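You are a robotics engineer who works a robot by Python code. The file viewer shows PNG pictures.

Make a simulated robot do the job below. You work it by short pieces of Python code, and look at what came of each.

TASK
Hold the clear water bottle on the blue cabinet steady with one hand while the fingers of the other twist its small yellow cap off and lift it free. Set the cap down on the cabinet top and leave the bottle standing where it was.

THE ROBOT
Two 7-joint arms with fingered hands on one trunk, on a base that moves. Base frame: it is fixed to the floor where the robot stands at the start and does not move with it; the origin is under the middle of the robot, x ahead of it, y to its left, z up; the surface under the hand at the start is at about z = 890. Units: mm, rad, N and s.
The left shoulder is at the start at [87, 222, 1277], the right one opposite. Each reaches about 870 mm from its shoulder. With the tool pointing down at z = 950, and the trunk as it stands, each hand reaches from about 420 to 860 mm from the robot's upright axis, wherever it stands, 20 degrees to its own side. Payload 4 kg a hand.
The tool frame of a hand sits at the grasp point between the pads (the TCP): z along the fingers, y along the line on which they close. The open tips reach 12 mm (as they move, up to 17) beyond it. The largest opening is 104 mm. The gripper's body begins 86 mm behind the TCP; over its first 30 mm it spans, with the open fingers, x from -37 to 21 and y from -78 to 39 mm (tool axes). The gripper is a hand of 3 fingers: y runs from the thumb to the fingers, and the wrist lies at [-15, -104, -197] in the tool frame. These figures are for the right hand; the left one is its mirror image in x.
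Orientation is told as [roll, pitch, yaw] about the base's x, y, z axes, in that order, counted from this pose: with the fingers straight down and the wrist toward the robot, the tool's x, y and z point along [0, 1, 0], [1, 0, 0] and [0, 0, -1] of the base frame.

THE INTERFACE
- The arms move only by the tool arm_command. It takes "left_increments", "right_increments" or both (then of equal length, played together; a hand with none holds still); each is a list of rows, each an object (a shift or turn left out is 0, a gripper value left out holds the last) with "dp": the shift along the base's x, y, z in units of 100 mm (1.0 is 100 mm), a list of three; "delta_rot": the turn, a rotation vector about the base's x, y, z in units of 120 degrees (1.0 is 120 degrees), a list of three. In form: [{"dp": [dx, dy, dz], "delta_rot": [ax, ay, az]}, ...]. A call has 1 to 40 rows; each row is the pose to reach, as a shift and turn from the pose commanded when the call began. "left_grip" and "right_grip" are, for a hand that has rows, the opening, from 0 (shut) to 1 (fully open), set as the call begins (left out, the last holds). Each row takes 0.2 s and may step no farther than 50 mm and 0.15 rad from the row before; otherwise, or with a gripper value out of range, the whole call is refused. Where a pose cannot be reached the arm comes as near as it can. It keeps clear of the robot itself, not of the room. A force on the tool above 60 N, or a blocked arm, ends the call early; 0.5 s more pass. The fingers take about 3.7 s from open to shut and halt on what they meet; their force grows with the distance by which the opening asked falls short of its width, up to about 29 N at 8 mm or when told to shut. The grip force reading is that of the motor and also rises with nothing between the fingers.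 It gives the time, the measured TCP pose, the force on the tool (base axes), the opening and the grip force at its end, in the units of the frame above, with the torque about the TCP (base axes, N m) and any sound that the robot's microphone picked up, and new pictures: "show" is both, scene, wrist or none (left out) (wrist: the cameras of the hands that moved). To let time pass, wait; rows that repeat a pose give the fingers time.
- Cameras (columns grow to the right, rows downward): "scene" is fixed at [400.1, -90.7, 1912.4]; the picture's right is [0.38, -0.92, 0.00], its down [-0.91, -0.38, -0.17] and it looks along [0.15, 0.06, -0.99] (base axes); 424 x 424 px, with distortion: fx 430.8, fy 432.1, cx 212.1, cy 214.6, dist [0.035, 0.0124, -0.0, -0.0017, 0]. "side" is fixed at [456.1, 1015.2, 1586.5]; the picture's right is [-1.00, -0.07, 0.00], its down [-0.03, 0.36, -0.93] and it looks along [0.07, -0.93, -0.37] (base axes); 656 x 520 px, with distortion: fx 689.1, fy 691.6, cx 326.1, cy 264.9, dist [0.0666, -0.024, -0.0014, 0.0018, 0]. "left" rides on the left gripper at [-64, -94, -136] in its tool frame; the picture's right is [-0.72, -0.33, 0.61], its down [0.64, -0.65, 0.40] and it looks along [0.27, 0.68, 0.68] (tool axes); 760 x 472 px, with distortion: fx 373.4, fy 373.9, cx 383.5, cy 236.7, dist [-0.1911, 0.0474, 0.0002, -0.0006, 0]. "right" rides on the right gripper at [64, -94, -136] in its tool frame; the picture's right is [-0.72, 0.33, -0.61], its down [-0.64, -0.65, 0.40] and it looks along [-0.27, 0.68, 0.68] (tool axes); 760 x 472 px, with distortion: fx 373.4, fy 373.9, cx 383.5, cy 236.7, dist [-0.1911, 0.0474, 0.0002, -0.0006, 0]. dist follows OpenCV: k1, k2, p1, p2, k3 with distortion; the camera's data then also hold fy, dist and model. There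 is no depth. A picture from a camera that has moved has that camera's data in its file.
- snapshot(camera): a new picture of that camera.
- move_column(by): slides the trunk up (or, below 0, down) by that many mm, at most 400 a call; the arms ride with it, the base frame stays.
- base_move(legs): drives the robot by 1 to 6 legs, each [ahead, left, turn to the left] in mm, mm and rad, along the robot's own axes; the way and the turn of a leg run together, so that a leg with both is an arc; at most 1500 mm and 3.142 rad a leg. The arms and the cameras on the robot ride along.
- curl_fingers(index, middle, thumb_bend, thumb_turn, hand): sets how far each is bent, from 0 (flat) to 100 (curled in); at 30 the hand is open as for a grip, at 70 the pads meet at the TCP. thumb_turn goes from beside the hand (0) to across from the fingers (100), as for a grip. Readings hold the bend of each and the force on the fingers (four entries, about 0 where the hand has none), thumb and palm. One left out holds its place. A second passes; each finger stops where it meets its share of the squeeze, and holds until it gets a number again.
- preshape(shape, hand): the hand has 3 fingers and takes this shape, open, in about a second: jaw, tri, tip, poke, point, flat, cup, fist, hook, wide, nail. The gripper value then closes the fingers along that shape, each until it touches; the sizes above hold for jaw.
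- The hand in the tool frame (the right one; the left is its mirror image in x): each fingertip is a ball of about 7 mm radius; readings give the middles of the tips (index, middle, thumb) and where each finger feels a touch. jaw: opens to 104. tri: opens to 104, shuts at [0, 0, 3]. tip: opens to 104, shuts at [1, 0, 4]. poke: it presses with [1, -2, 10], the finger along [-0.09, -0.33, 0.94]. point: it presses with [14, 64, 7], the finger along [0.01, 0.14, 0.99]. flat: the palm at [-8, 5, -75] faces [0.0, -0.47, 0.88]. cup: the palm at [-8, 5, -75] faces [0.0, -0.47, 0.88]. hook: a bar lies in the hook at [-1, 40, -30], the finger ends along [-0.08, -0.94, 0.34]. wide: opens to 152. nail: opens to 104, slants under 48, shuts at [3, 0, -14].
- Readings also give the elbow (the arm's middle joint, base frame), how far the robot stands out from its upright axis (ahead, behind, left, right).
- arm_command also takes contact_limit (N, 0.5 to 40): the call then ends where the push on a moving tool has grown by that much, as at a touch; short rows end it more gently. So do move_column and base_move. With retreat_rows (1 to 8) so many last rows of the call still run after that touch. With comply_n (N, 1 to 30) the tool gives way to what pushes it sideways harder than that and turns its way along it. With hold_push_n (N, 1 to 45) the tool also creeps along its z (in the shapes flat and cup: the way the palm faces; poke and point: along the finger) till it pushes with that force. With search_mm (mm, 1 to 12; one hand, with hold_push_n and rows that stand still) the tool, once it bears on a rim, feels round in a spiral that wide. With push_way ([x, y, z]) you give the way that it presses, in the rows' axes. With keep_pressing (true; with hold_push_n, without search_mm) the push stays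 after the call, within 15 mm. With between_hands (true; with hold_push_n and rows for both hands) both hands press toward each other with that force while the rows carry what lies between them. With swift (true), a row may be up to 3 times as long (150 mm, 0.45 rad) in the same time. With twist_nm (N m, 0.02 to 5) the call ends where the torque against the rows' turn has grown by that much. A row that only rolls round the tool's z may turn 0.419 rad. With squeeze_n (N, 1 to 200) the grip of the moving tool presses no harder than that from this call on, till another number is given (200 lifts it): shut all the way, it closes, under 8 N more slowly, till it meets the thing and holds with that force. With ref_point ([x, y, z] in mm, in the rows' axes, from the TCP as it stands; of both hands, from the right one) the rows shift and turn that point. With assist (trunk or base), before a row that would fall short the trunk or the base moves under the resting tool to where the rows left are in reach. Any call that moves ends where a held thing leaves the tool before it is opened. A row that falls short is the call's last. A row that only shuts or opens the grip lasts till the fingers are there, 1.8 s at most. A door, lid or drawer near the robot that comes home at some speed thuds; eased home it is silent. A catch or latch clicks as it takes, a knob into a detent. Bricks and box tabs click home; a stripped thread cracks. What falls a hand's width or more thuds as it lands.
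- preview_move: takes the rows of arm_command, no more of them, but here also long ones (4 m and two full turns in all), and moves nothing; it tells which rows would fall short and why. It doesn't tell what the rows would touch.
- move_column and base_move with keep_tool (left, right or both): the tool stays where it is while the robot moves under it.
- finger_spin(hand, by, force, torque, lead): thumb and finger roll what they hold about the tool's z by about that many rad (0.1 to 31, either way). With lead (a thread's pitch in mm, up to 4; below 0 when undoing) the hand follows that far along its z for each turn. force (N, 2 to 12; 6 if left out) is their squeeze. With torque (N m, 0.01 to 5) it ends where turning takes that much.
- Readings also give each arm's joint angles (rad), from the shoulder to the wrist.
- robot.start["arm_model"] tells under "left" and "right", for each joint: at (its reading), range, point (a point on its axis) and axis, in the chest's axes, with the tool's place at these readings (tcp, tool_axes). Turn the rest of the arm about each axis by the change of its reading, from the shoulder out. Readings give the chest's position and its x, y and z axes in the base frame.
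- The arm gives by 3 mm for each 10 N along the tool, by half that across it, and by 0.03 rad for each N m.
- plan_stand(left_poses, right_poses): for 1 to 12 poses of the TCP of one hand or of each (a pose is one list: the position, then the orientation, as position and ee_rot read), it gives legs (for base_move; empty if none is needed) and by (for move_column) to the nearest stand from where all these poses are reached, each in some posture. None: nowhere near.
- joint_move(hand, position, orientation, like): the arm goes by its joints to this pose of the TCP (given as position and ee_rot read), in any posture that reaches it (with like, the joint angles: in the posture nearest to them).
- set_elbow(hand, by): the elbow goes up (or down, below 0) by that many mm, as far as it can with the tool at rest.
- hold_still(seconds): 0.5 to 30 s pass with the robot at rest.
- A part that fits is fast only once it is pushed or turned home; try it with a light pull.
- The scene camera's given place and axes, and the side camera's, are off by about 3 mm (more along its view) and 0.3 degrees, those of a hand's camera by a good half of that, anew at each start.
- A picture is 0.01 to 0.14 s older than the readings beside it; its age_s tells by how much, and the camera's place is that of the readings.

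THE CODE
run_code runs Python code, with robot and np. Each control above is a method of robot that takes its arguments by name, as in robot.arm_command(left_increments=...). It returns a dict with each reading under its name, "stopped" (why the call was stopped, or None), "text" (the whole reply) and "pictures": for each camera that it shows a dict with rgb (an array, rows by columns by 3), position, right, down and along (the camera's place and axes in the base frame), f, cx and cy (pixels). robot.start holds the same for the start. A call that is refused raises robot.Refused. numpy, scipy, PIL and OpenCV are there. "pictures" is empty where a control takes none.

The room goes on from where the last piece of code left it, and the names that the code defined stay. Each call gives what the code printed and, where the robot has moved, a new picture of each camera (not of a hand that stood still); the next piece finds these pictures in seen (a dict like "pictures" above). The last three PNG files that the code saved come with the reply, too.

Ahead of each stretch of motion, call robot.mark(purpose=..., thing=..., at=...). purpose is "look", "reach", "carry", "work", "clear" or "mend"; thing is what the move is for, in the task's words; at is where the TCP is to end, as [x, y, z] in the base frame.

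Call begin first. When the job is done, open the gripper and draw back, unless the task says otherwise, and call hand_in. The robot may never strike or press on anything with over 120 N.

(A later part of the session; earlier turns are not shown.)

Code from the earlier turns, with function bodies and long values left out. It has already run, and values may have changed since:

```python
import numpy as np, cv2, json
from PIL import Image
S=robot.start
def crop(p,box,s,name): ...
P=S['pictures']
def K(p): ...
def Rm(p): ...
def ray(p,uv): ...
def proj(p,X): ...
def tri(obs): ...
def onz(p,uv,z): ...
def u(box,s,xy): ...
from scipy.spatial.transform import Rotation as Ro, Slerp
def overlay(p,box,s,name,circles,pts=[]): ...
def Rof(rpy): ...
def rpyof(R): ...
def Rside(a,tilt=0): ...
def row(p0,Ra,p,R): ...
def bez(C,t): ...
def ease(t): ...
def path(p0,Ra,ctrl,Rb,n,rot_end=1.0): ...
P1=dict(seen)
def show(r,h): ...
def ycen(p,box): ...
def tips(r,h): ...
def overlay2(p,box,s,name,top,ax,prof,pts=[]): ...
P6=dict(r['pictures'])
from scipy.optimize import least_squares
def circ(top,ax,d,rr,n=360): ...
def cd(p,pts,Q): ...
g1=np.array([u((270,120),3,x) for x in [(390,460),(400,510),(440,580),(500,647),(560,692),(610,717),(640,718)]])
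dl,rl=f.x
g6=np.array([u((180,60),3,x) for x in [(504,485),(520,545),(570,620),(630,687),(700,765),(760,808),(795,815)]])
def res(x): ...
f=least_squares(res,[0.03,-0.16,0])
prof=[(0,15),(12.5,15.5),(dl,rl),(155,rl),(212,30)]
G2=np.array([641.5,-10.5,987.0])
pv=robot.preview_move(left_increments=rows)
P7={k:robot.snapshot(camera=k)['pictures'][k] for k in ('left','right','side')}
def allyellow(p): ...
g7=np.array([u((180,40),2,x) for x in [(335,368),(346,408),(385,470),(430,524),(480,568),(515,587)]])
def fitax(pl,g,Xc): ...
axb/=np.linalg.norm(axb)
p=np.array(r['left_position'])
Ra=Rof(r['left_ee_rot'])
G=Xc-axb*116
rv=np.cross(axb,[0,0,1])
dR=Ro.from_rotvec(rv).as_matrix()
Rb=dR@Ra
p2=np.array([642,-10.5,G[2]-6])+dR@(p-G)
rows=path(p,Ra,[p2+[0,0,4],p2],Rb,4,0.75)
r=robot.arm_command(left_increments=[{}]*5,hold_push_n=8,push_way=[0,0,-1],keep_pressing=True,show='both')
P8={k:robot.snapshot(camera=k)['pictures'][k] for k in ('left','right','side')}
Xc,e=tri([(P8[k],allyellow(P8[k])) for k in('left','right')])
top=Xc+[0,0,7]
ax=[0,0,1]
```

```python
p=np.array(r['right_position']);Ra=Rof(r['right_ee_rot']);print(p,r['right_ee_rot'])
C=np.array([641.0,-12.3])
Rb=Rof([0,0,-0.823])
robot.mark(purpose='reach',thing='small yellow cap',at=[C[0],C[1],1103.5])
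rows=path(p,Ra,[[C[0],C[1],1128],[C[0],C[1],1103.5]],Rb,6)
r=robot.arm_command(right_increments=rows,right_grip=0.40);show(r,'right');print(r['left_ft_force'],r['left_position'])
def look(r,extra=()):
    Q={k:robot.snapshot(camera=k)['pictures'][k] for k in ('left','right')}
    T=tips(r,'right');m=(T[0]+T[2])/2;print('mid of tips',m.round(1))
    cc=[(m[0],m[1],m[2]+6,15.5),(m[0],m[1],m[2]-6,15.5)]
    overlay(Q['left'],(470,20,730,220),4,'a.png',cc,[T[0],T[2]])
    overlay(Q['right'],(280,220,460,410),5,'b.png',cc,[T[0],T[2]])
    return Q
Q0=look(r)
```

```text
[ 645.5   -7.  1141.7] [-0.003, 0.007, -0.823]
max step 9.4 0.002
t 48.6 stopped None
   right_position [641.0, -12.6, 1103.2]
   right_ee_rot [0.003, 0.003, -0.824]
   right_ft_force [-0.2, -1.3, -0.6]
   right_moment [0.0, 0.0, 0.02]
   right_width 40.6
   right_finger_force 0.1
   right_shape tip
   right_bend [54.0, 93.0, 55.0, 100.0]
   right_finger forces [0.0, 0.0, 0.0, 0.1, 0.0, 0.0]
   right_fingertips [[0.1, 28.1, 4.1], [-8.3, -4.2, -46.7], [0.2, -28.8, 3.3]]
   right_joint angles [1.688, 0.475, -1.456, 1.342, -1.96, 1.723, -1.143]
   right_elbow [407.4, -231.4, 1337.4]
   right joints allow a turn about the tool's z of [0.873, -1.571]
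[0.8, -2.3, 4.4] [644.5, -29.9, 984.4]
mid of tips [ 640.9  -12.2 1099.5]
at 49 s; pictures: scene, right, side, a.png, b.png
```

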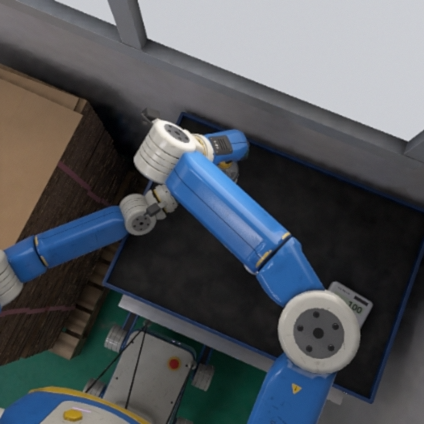

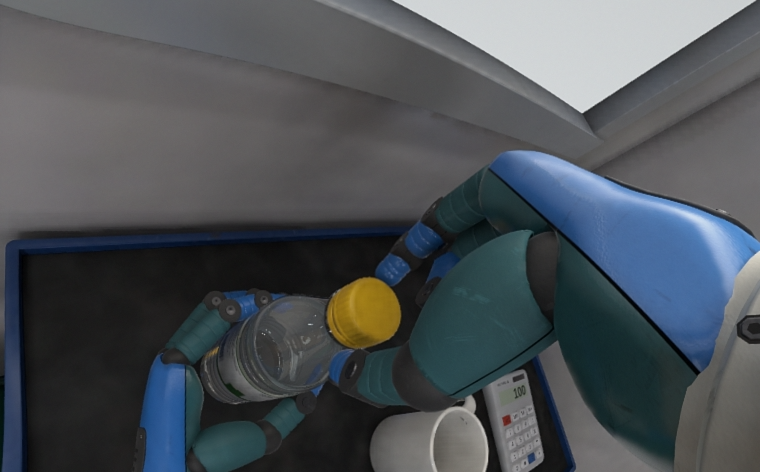

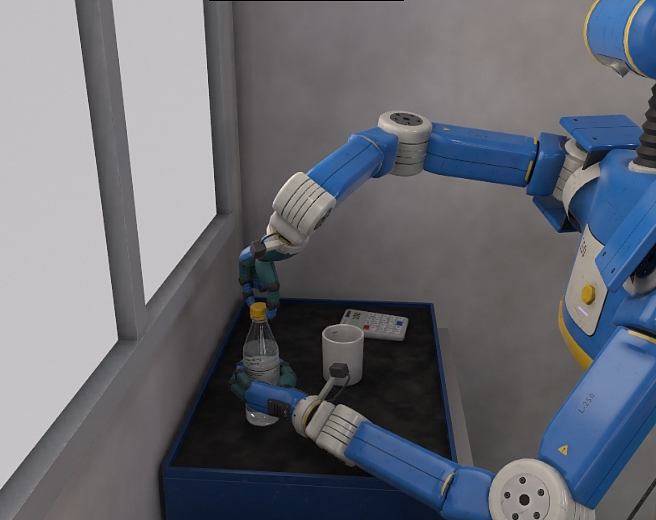

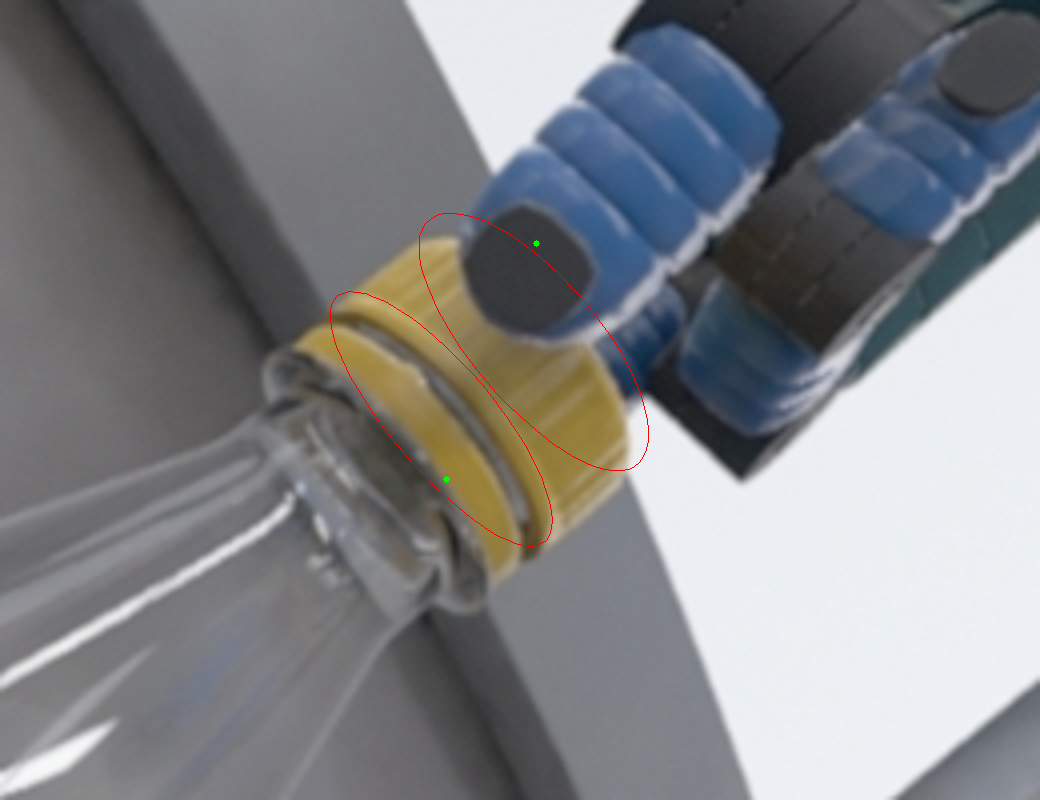

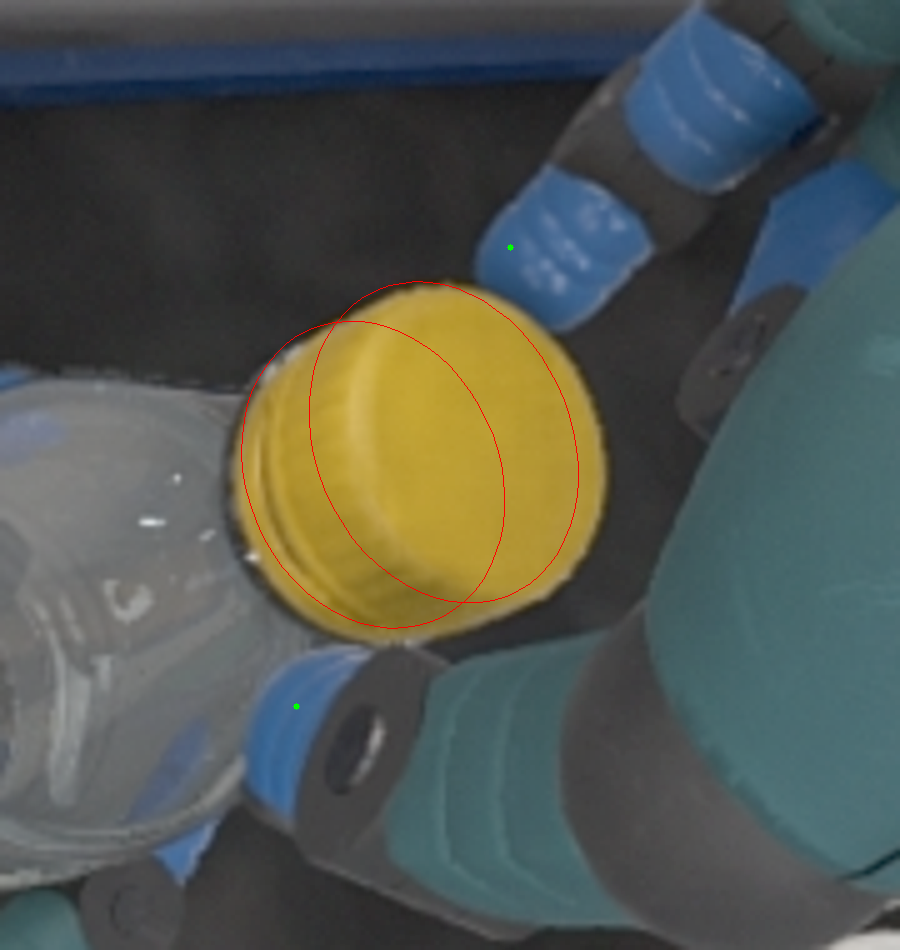

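```python
CT={}
for h in('left','right'):
    Rt=Rof(S[h+'_ee_rot']);CT[h]=(Rt.T@(P[h]['position']-np.array(S[h+'_position'])),Rt.T@Rm(P[h]).T)
def toolfromcam(p,h):
    Rt=Rm(p).T@CT[h][1].T;return p['position']-Rt@CT[h][0],Rt
for h in('left','right'):
    a,b=toolfromcam(Q0[h],h);print(h,a.round(1),rpyof(b).round(3))
a,b=toolfromcam(seen['right'],'right');print(a.round(1),rpyof(b).round(3))
r=robot.arm_command(right_increments=[{}]*3,right_grip=0.0,squeeze_n=16);show(r,'right');show(r,'left')
Q1=look(r)
```

```text
left [643.9 -33.5 981.9] [-1.608  0.008  0.269]
right [ 638.5  -14.1 1104.2] [ 0.003  0.007 -0.822]
[ 638.5  -14.1 1104.2] [ 0.003  0.007 -0.822]
t 50.5 stopped None
   right_position [641.0, -12.6, 1103.1]
   right_ee_rot [0.003, 0.003, -0.824]
   right_ft_force [0.6, -1.3, -0.7]
   right_mean force [0.42, -0.71, 0.14]
   right_moment [0.01, 0.01, 0.0]
   right_width 26.4
   right_finger_force 16.0
   right_shape tip
   right_bend [59.0, 99.0, 60.0, 100.0]
   right_finger forces [15.3, 0.0, 0.0, 0.0, 13.9, 0.0]
   right_fingertips [[-0.2, 20.1, 4.7], [-9.8, -3.0, -56.3], [0.4, -19.5, 3.0]]
   right_touch [[-0.4, 15.8, 3.1], None, [0.2, -14.4, 3.1]]
   right_joint angles [1.688, 0.473, -1.456, 1.34, -1.96, 1.723, -1.143]
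   right_elbow [407.4, -231.4, 1337.4]
   right joints allow a turn about the tool's z of [0.873, -1.571]
t 50.5 stopped None
   left_position [644.3, -29.5, 984.8]
   left_ee_rot [-1.61, 0.01, 0.27]
   left_ft_force [-1.0, 1.0, 3.7]
   left_mean force [-0.09, -0.34, 4.3]
   left_still pressing with 8
   left_moment [-0.02, 0.03, 0.01]
   left_width 44.3
   left_finger_force 26.7
   left_shape jaw
   left_bend [52.0, 52.0, 53.0, 100.0]
   left_finger forces [18.0, 9.5, 0.0, 0.1, 24.3, 0.1]
   left_fingertips [[-5.3, 30.6, 4.0], [11.3, 31.2, 3.0], [-1.0, -27.1, 2.1]]
   left_touch [[-6.0, 28.2, -0.2], [10.2, 26.7, 2.1], [-0.7, -26.3, -7.3]]
   left_joint angles [0.489, 0.469, -0.812, 1.445, 1.381, 0.169, 0.904]
   left_elbow [248.0, 334.1, 1022.5]
mid of tips [ 641.3  -12.7 1099.2]
at 51 s; pictures: scene, right, side, a.png, b.png
```

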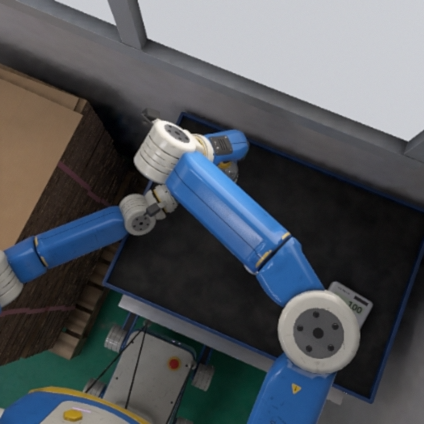

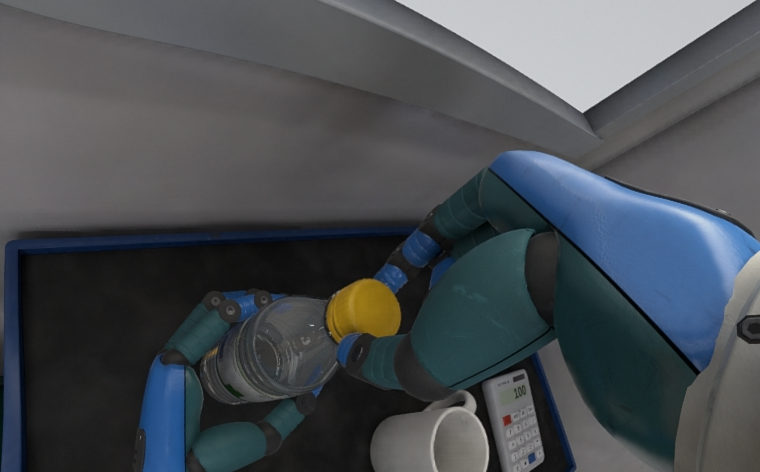

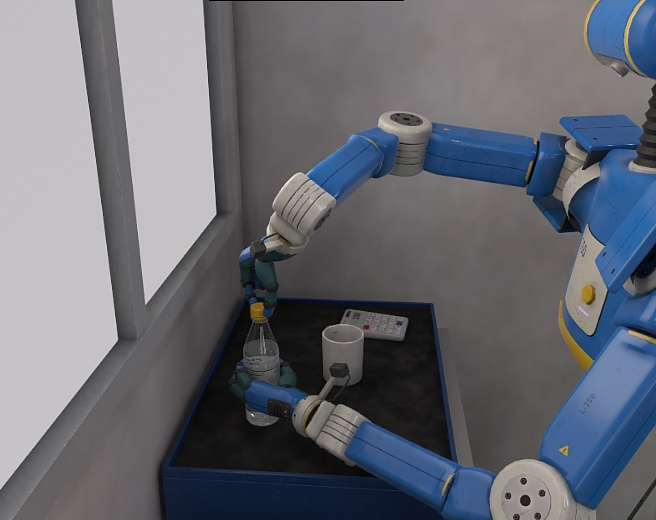

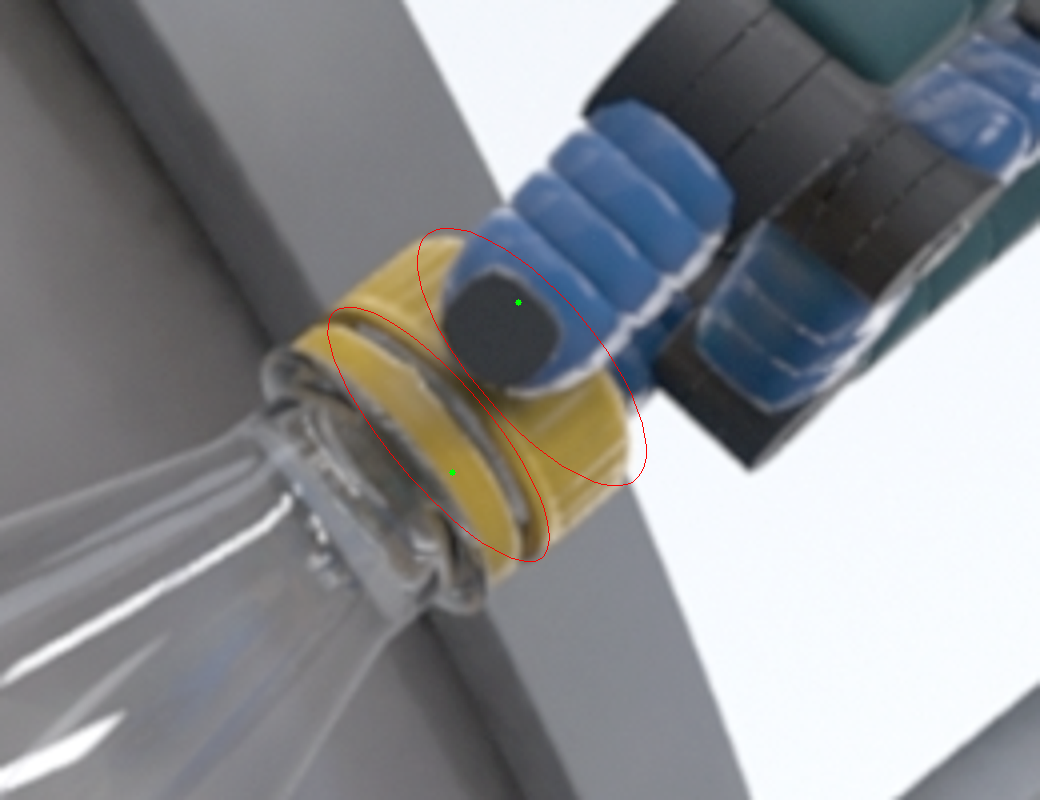

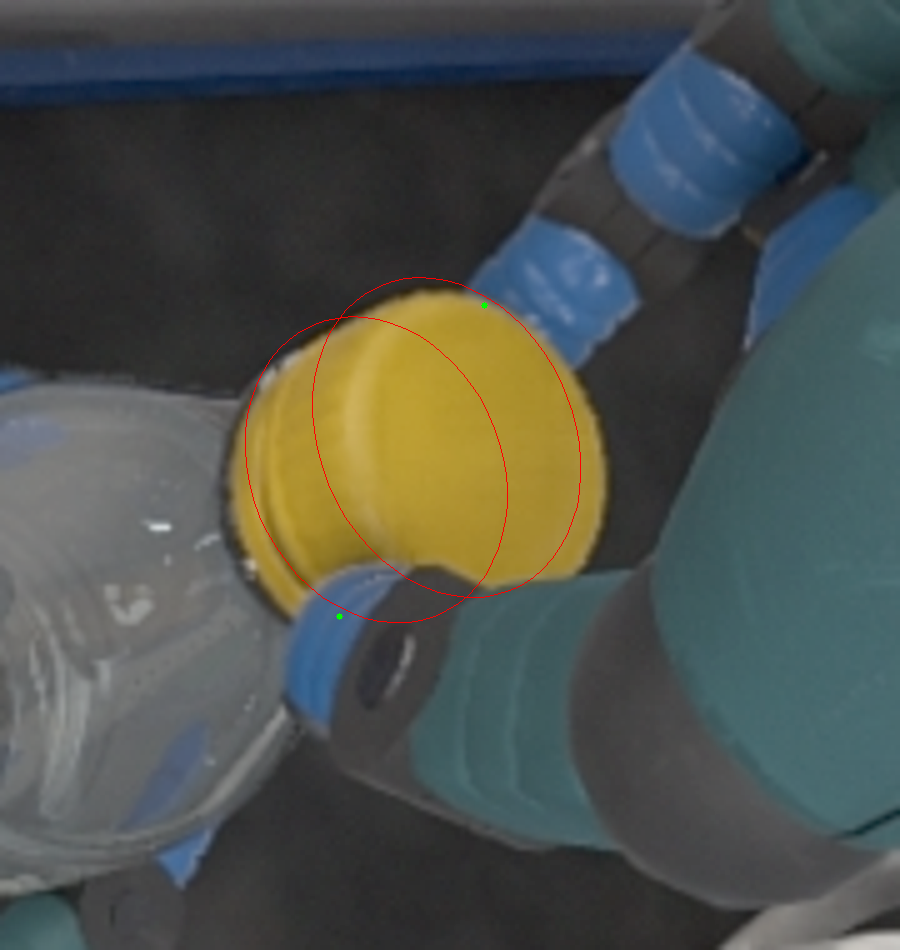

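```python
robot.mark(purpose='work',thing='small yellow cap',at=[C[0],C[1],1104])
def turn(a,n,dz=0,**k):
    return robot.arm_command(right_increments=[{'dp':[0,0,dz*i/n/100],'delta_rot':[0,0,a*i/n/np.radians(120)]} for i in range(1,n+1)],**k)
def brief(r):
    print('t',r['t'],r['stopped'],'R',r['right_position'],r['right_ee_rot'],'F',r['right_ft_force'],'M',r['right_moment'],'w',r['right_width'],r['right_finger forces'],'tips',r['right_fingertips'][0],r['right_fingertips'][2],'touch',r.get('right_touch'),'| L F',r['left_ft_force'],'M',r['left_moment'],{k:v for k,v in r.items() if 'sound' in k or 'heard' in k})
for i in range(2):
    r=turn(0.2,3,0.1);brief(r)
    if r['stopped'] or np.hypot(*r['right_ft_force'][:2])>4 or r['right_width']<23: break
Q2=look(r)
```

```text
t 51.6 None R [640.8, -13.1, 1103.0] [-0.003, -0.004, -0.619] F [-0.5, -1.6, 0.9] M [-0.01, 0.01, -0.15] w 26.4 [16.1, 0.1, 0.1, 0.0, 13.3, 0.1] tips [-0.2, 20.1, 4.7] [3.5, -20.1, 3.3] touch [[0.8, 15.7, 3.5], None, [3.8, -14.8, 2.5]] | L F [0.2, 1.5, 3.6] M [-0.07, 0.07, 0.13] {}
t 52.8 None R [640.5, -13.1, 1103.3] [-0.003, -0.002, -0.431] F [1.8, -2.1, 0.2] M [-0.06, -0.06, -0.29] w 26.4 [16.1, 0.0, 0.0, 0.0, 14.2, 0.0] tips [-0.2, 20.1, 4.7] [3.8, -19.0, 2.7] touch [[-0.7, 16.1, 4.5], None, [3.3, -14.9, 1.7]] | L F [-2.9, 1.8, 4.2] M [-0.09, 0.02, 0.29] {}
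mid of tips [ 641.8  -11.7 1099.6]
at 53 s; pictures: scene, right, side, a.png, b.png
```

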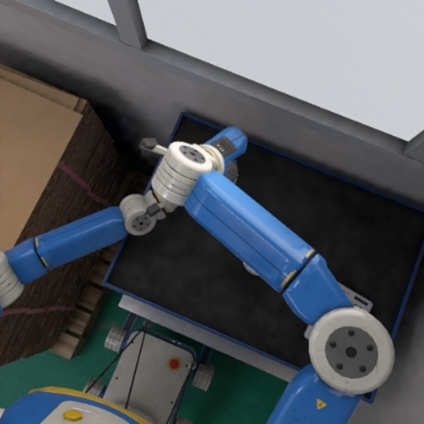

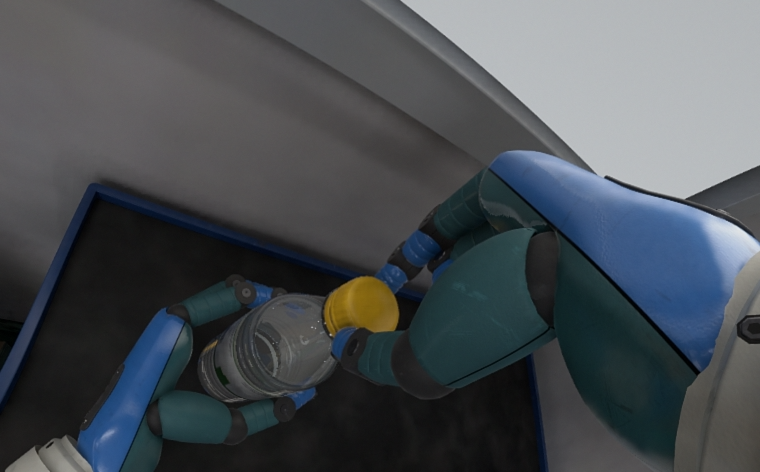

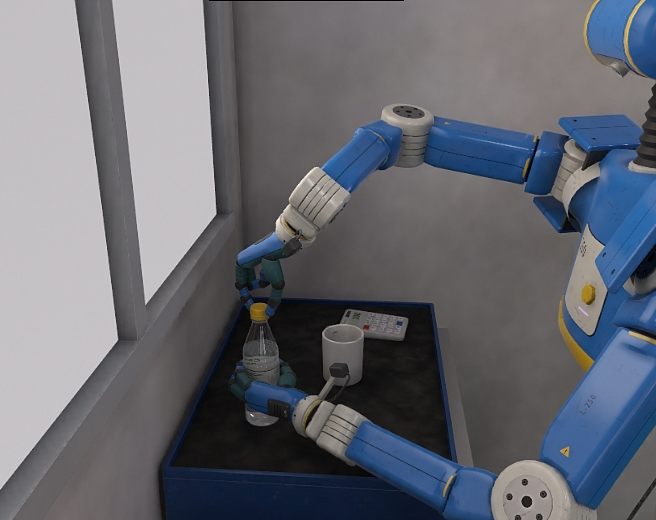

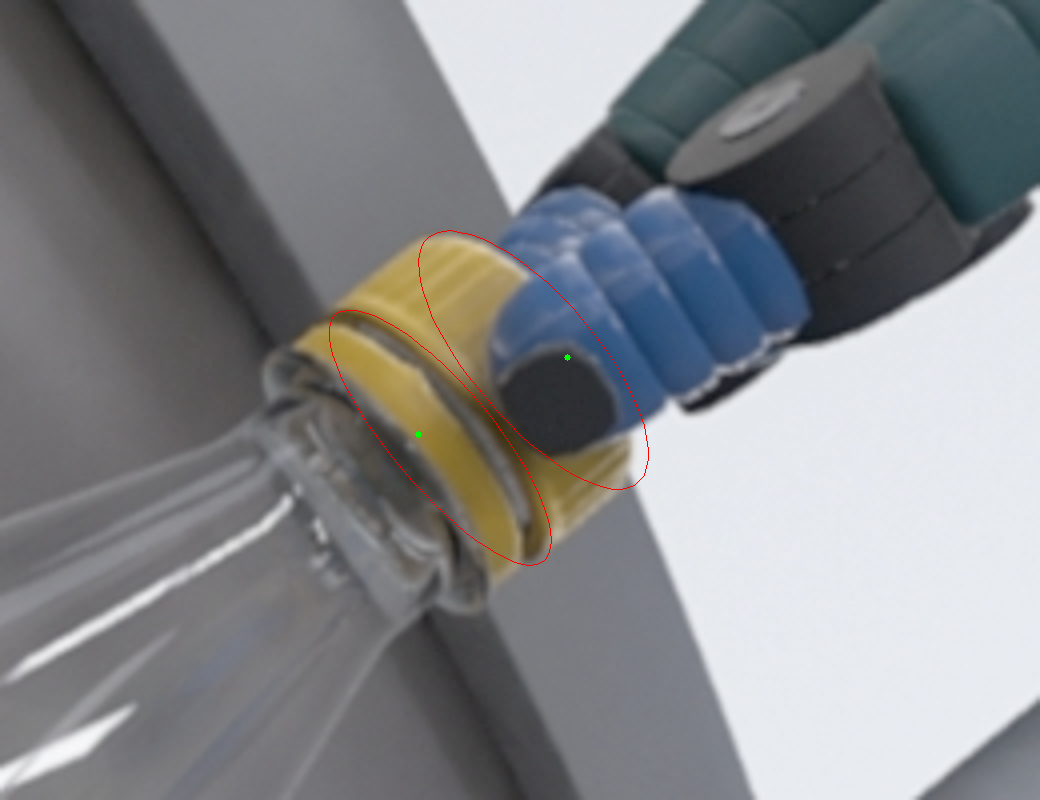

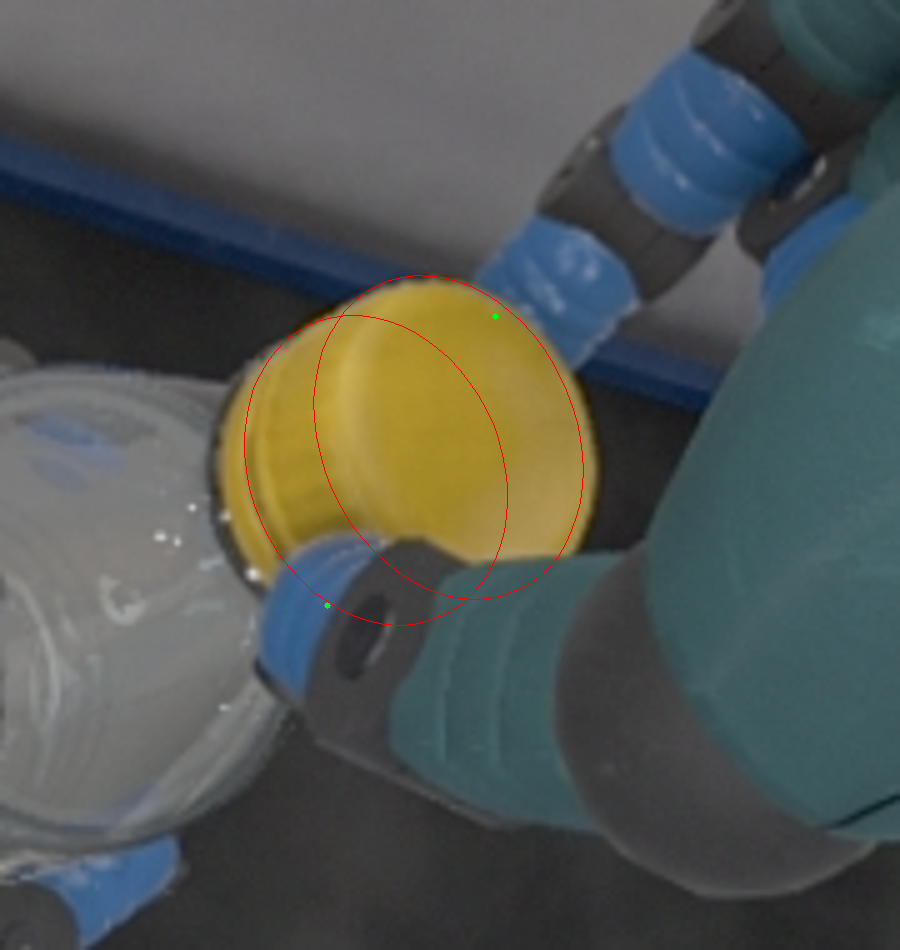

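```python
ref=Q1['left']
def unwrap(p,cen=(641.3,-12.7),zs=(1084,1112),rr=15.3,an=(75,215)):
    A,Z=np.meshgrid(np.radians(np.linspace(*an,980)),np.linspace(zs[1],zs[0],int(8*(zs[1]-zs[0]))))
    X=np.c_[cen[0]+rr*np.cos(A.ravel()),cen[1]+rr*np.sin(A.ravel()),Z.ravel()]
    q=proj(ref,X).astype(np.float32).reshape(*A.shape,2)
    return cv2.remap(p['rgb'],q[...,0],q[...,1],cv2.INTER_CUBIC)
def strip(L,name='c.png'):
    im=np.vstack([unwrap(p) for p in L]);Image.fromarray(np.clip((im.astype(float)-30)*1.7,0,255).astype(np.uint8)).save(name)
strip([P8['left'],Q0['left'],Q1['left'],Q2['left']])
```

```text
at 53 s; pictures: c.png
```

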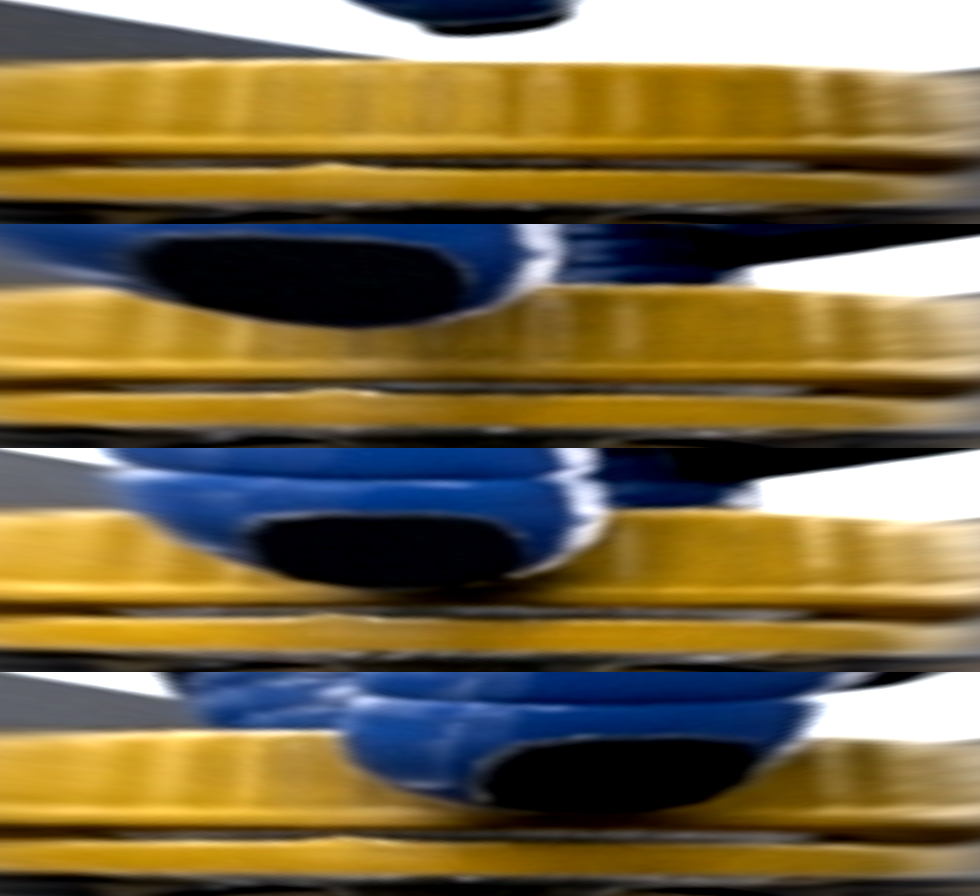

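```python
r=robot.arm_command(right_increments=[{}],right_grip=0.0,squeeze_n=24);brief(r)
L=[Q2['left'],robot.snapshot(camera='left')['pictures']['left']]
for i in range(2):
    r=turn(0.1,2,0.05);brief(r);L.append(robot.snapshot(camera='left')['pictures']['left'])
    if r['stopped'] or np.hypot(*r['right_ft_force'][:2])>5 or r['right_width']<23: break
Q3=look(r);strip(L)
```

```text
t 53.5 None R [640.6, -12.8, 1103.2] [-0.006, -0.003, -0.435] F [1.7, -2.5, -0.3] M [-0.07, -0.06, -0.47] w 27.5 [23.4, 0.0, 0.0, 0.0, 21.6, 0.1] tips [8.7, 19.5, 4.8] [1.7, -19.3, 3.4] touch [[7.8, 16.4, 4.3], None, [3.0, -13.2, 1.7]] | L F [-1.4, 1.6, 4.5] M [-0.03, 0.04, 0.47] {}
t 54.9 None R [640.8, -12.4, 1103.1] [-0.002, -0.004, -0.329] F [1.2, -1.0, -1.2] M [-0.01, -0.07, -0.19] w 23.3 [23.0, 0.0, 0.1, 0.0, 21.8, 0.1] tips [-1.2, 19.7, 3.9] [1.3, -19.6, 3.3] touch [[0.0, 16.5, 4.2], None, [0.5, -14.0, 2.0]] | L F [-1.4, 1.1, 4.1] M [0.03, 0.02, 0.23] {}
t 55.9 None R [641.8, -12.5, 1104.1] [0.003, 0.001, -0.233] F [0.0, -0.3, 0.0] M [-0.02, -0.03, -0.31] w 23.3 [22.8, 0.1, 0.0, 0.0, 22.7, 0.0] tips [-1.2, 19.7, 3.9] [3.1, -18.3, 3.0] touch [[1.0, 17.2, 3.2], None, [1.3, -13.5, 2.3]] | L F [-0.3, -0.9, 3.1] M [0.01, 0.07, 0.28] {}
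mid of tips [ 642.7  -11.7 1100.7]
at 56 s; pictures: scene, right, side, a.png, b.png, c.png
```

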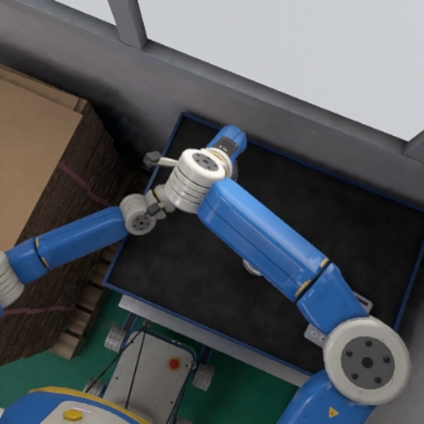

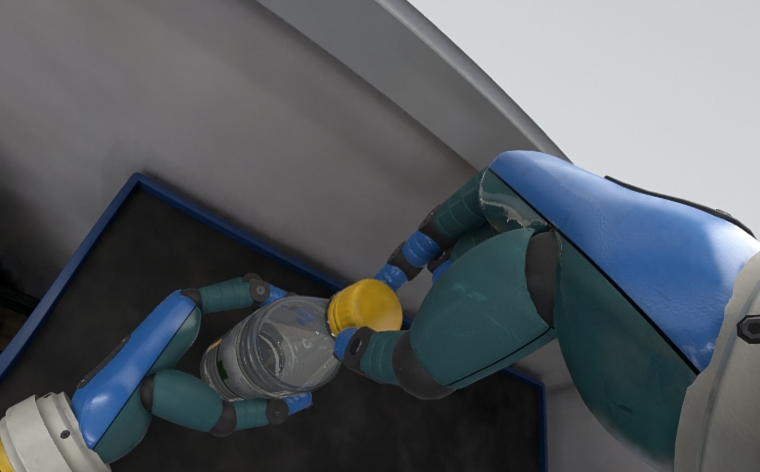

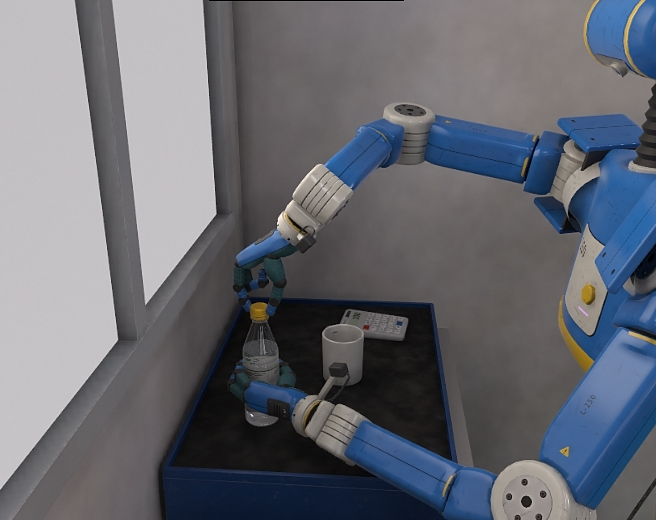

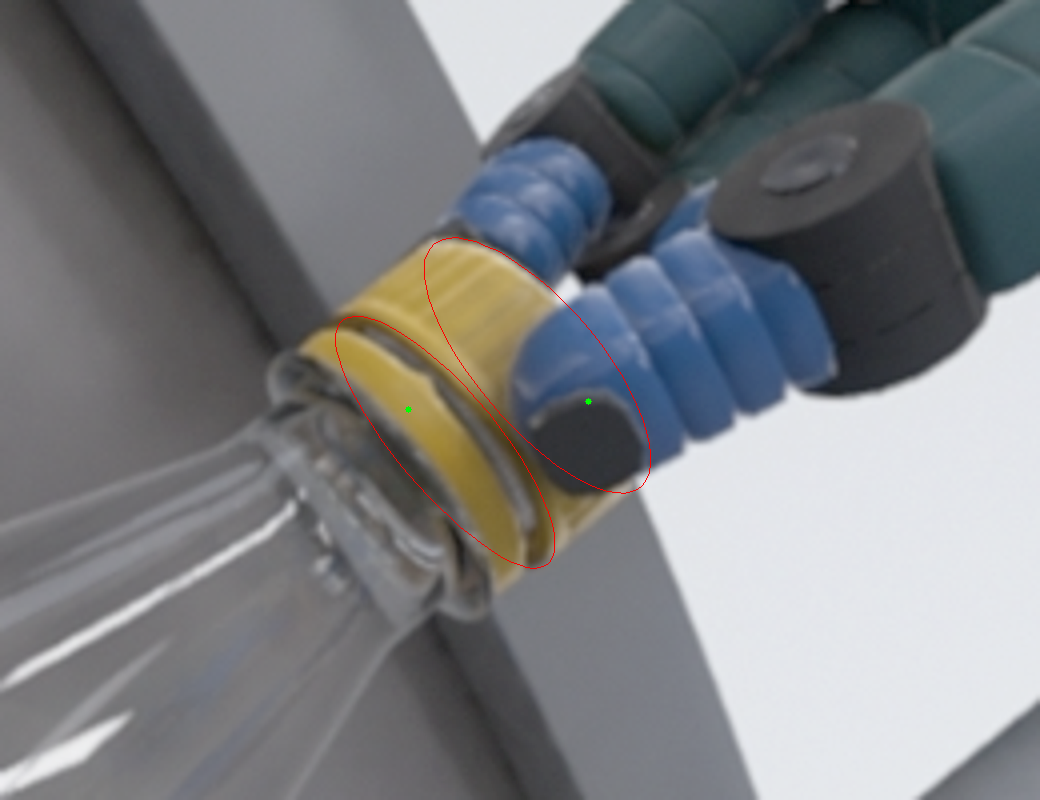

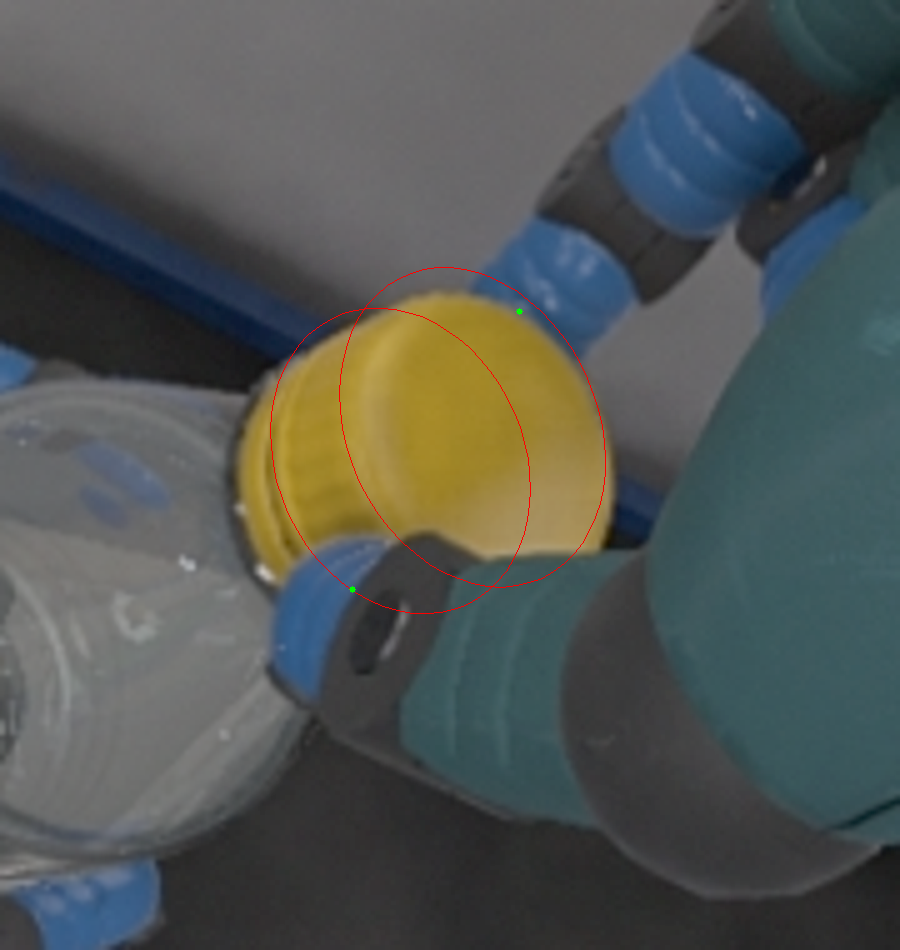

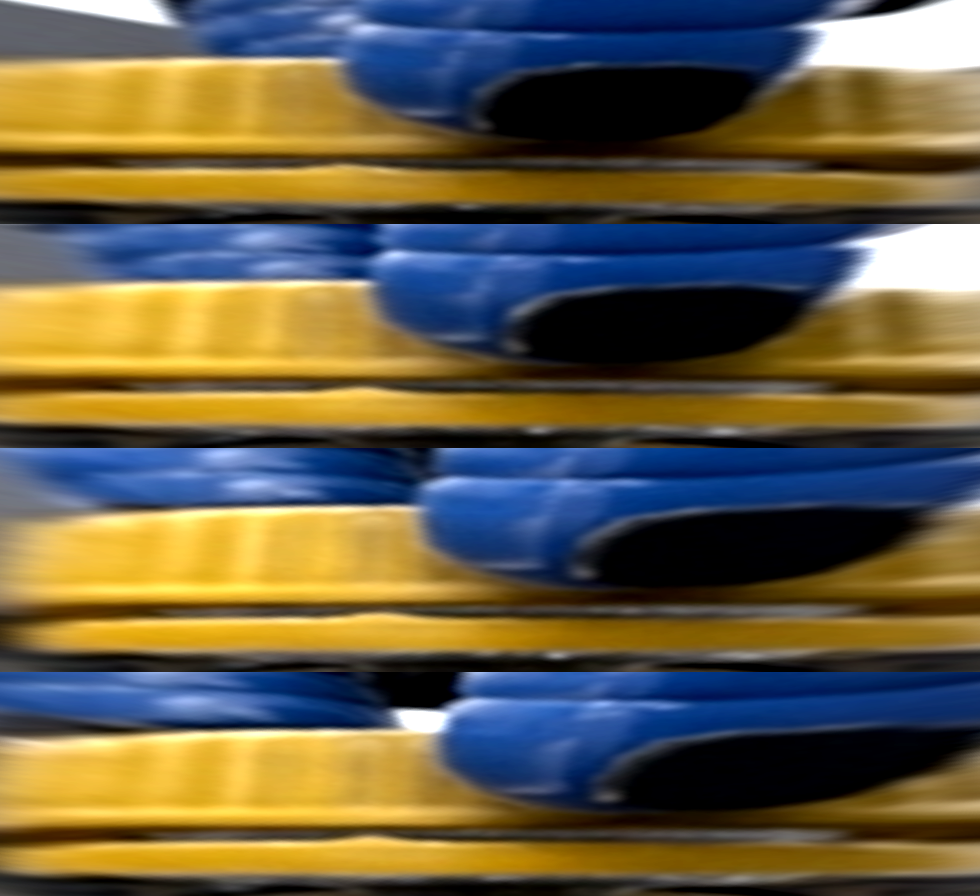

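```python
L=[Q3['left']]
for a in (0.2,0.3,0.3):
    r=turn(a,3,a*0.45);brief(r);L.append(robot.snapshot(camera='left')['pictures']['left'])
    if r['stopped'] or np.hypot(*r['right_ft_force'][:2])>4 or r['right_width']<21 or abs(r['right_moment'][2])>0.45: break
Q4=look(r);strip(L)
```

```text
t 57.1 None R [641.5, -12.4, 1104.3] [-0.002, -0.006, -0.029] F [0.9, 1.1, 0.5] M [-0.02, -0.08, -0.11] w 23.4 [23.1, 0.0, 0.0, 0.0, 22.9, 0.0] tips [-1.2, 19.7, 3.9] [-1.5, -19.2, 2.4] touch [[-1.7, 16.7, 4.0], None, [-2.3, -14.3, 2.0]] | L F [-0.3, -1.3, 4.4] M [-0.02, 0.0, 0.12] {}
t 58.3 None R [641.4, -12.1, 1104.5] [0.002, -0.001, 0.276] F [0.0, -0.4, -0.2] M [0.04, -0.05, 0.02] w 24.1 [16.7, 0.0, 0.0, 0.0, 16.4, 0.1] tips [0.3, 19.0, 4.4] [-3.3, -20.8, 2.2] touch [[-0.2, 14.9, 4.4], None, [-2.1, -16.3, 1.9]] | L F [-0.4, -1.3, 4.1] M [0.04, 0.02, -0.03] {}
t 59.3 None R [641.8, -13.4, 1104.2] [-0.001, -0.001, 0.581] F [0.8, -0.7, 0.9] M [0.01, -0.02, -0.05] w 25.6 [9.7, 0.1, 0.0, 0.0, 9.8, 0.0] tips [0.1, 20.0, 3.9] [1.1, -20.6, 3.0] touch [[-0.4, 16.2, 4.1], None, [1.1, -14.7, 1.6]] | L F [-0.5, 0.6, 4.0] M [0.0, 0.08, 0.05] {}
mid of tips [ 641.2  -13.1 1100.7]
at 59 s; pictures: scene, right, side, a.png, b.png, c.png
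```

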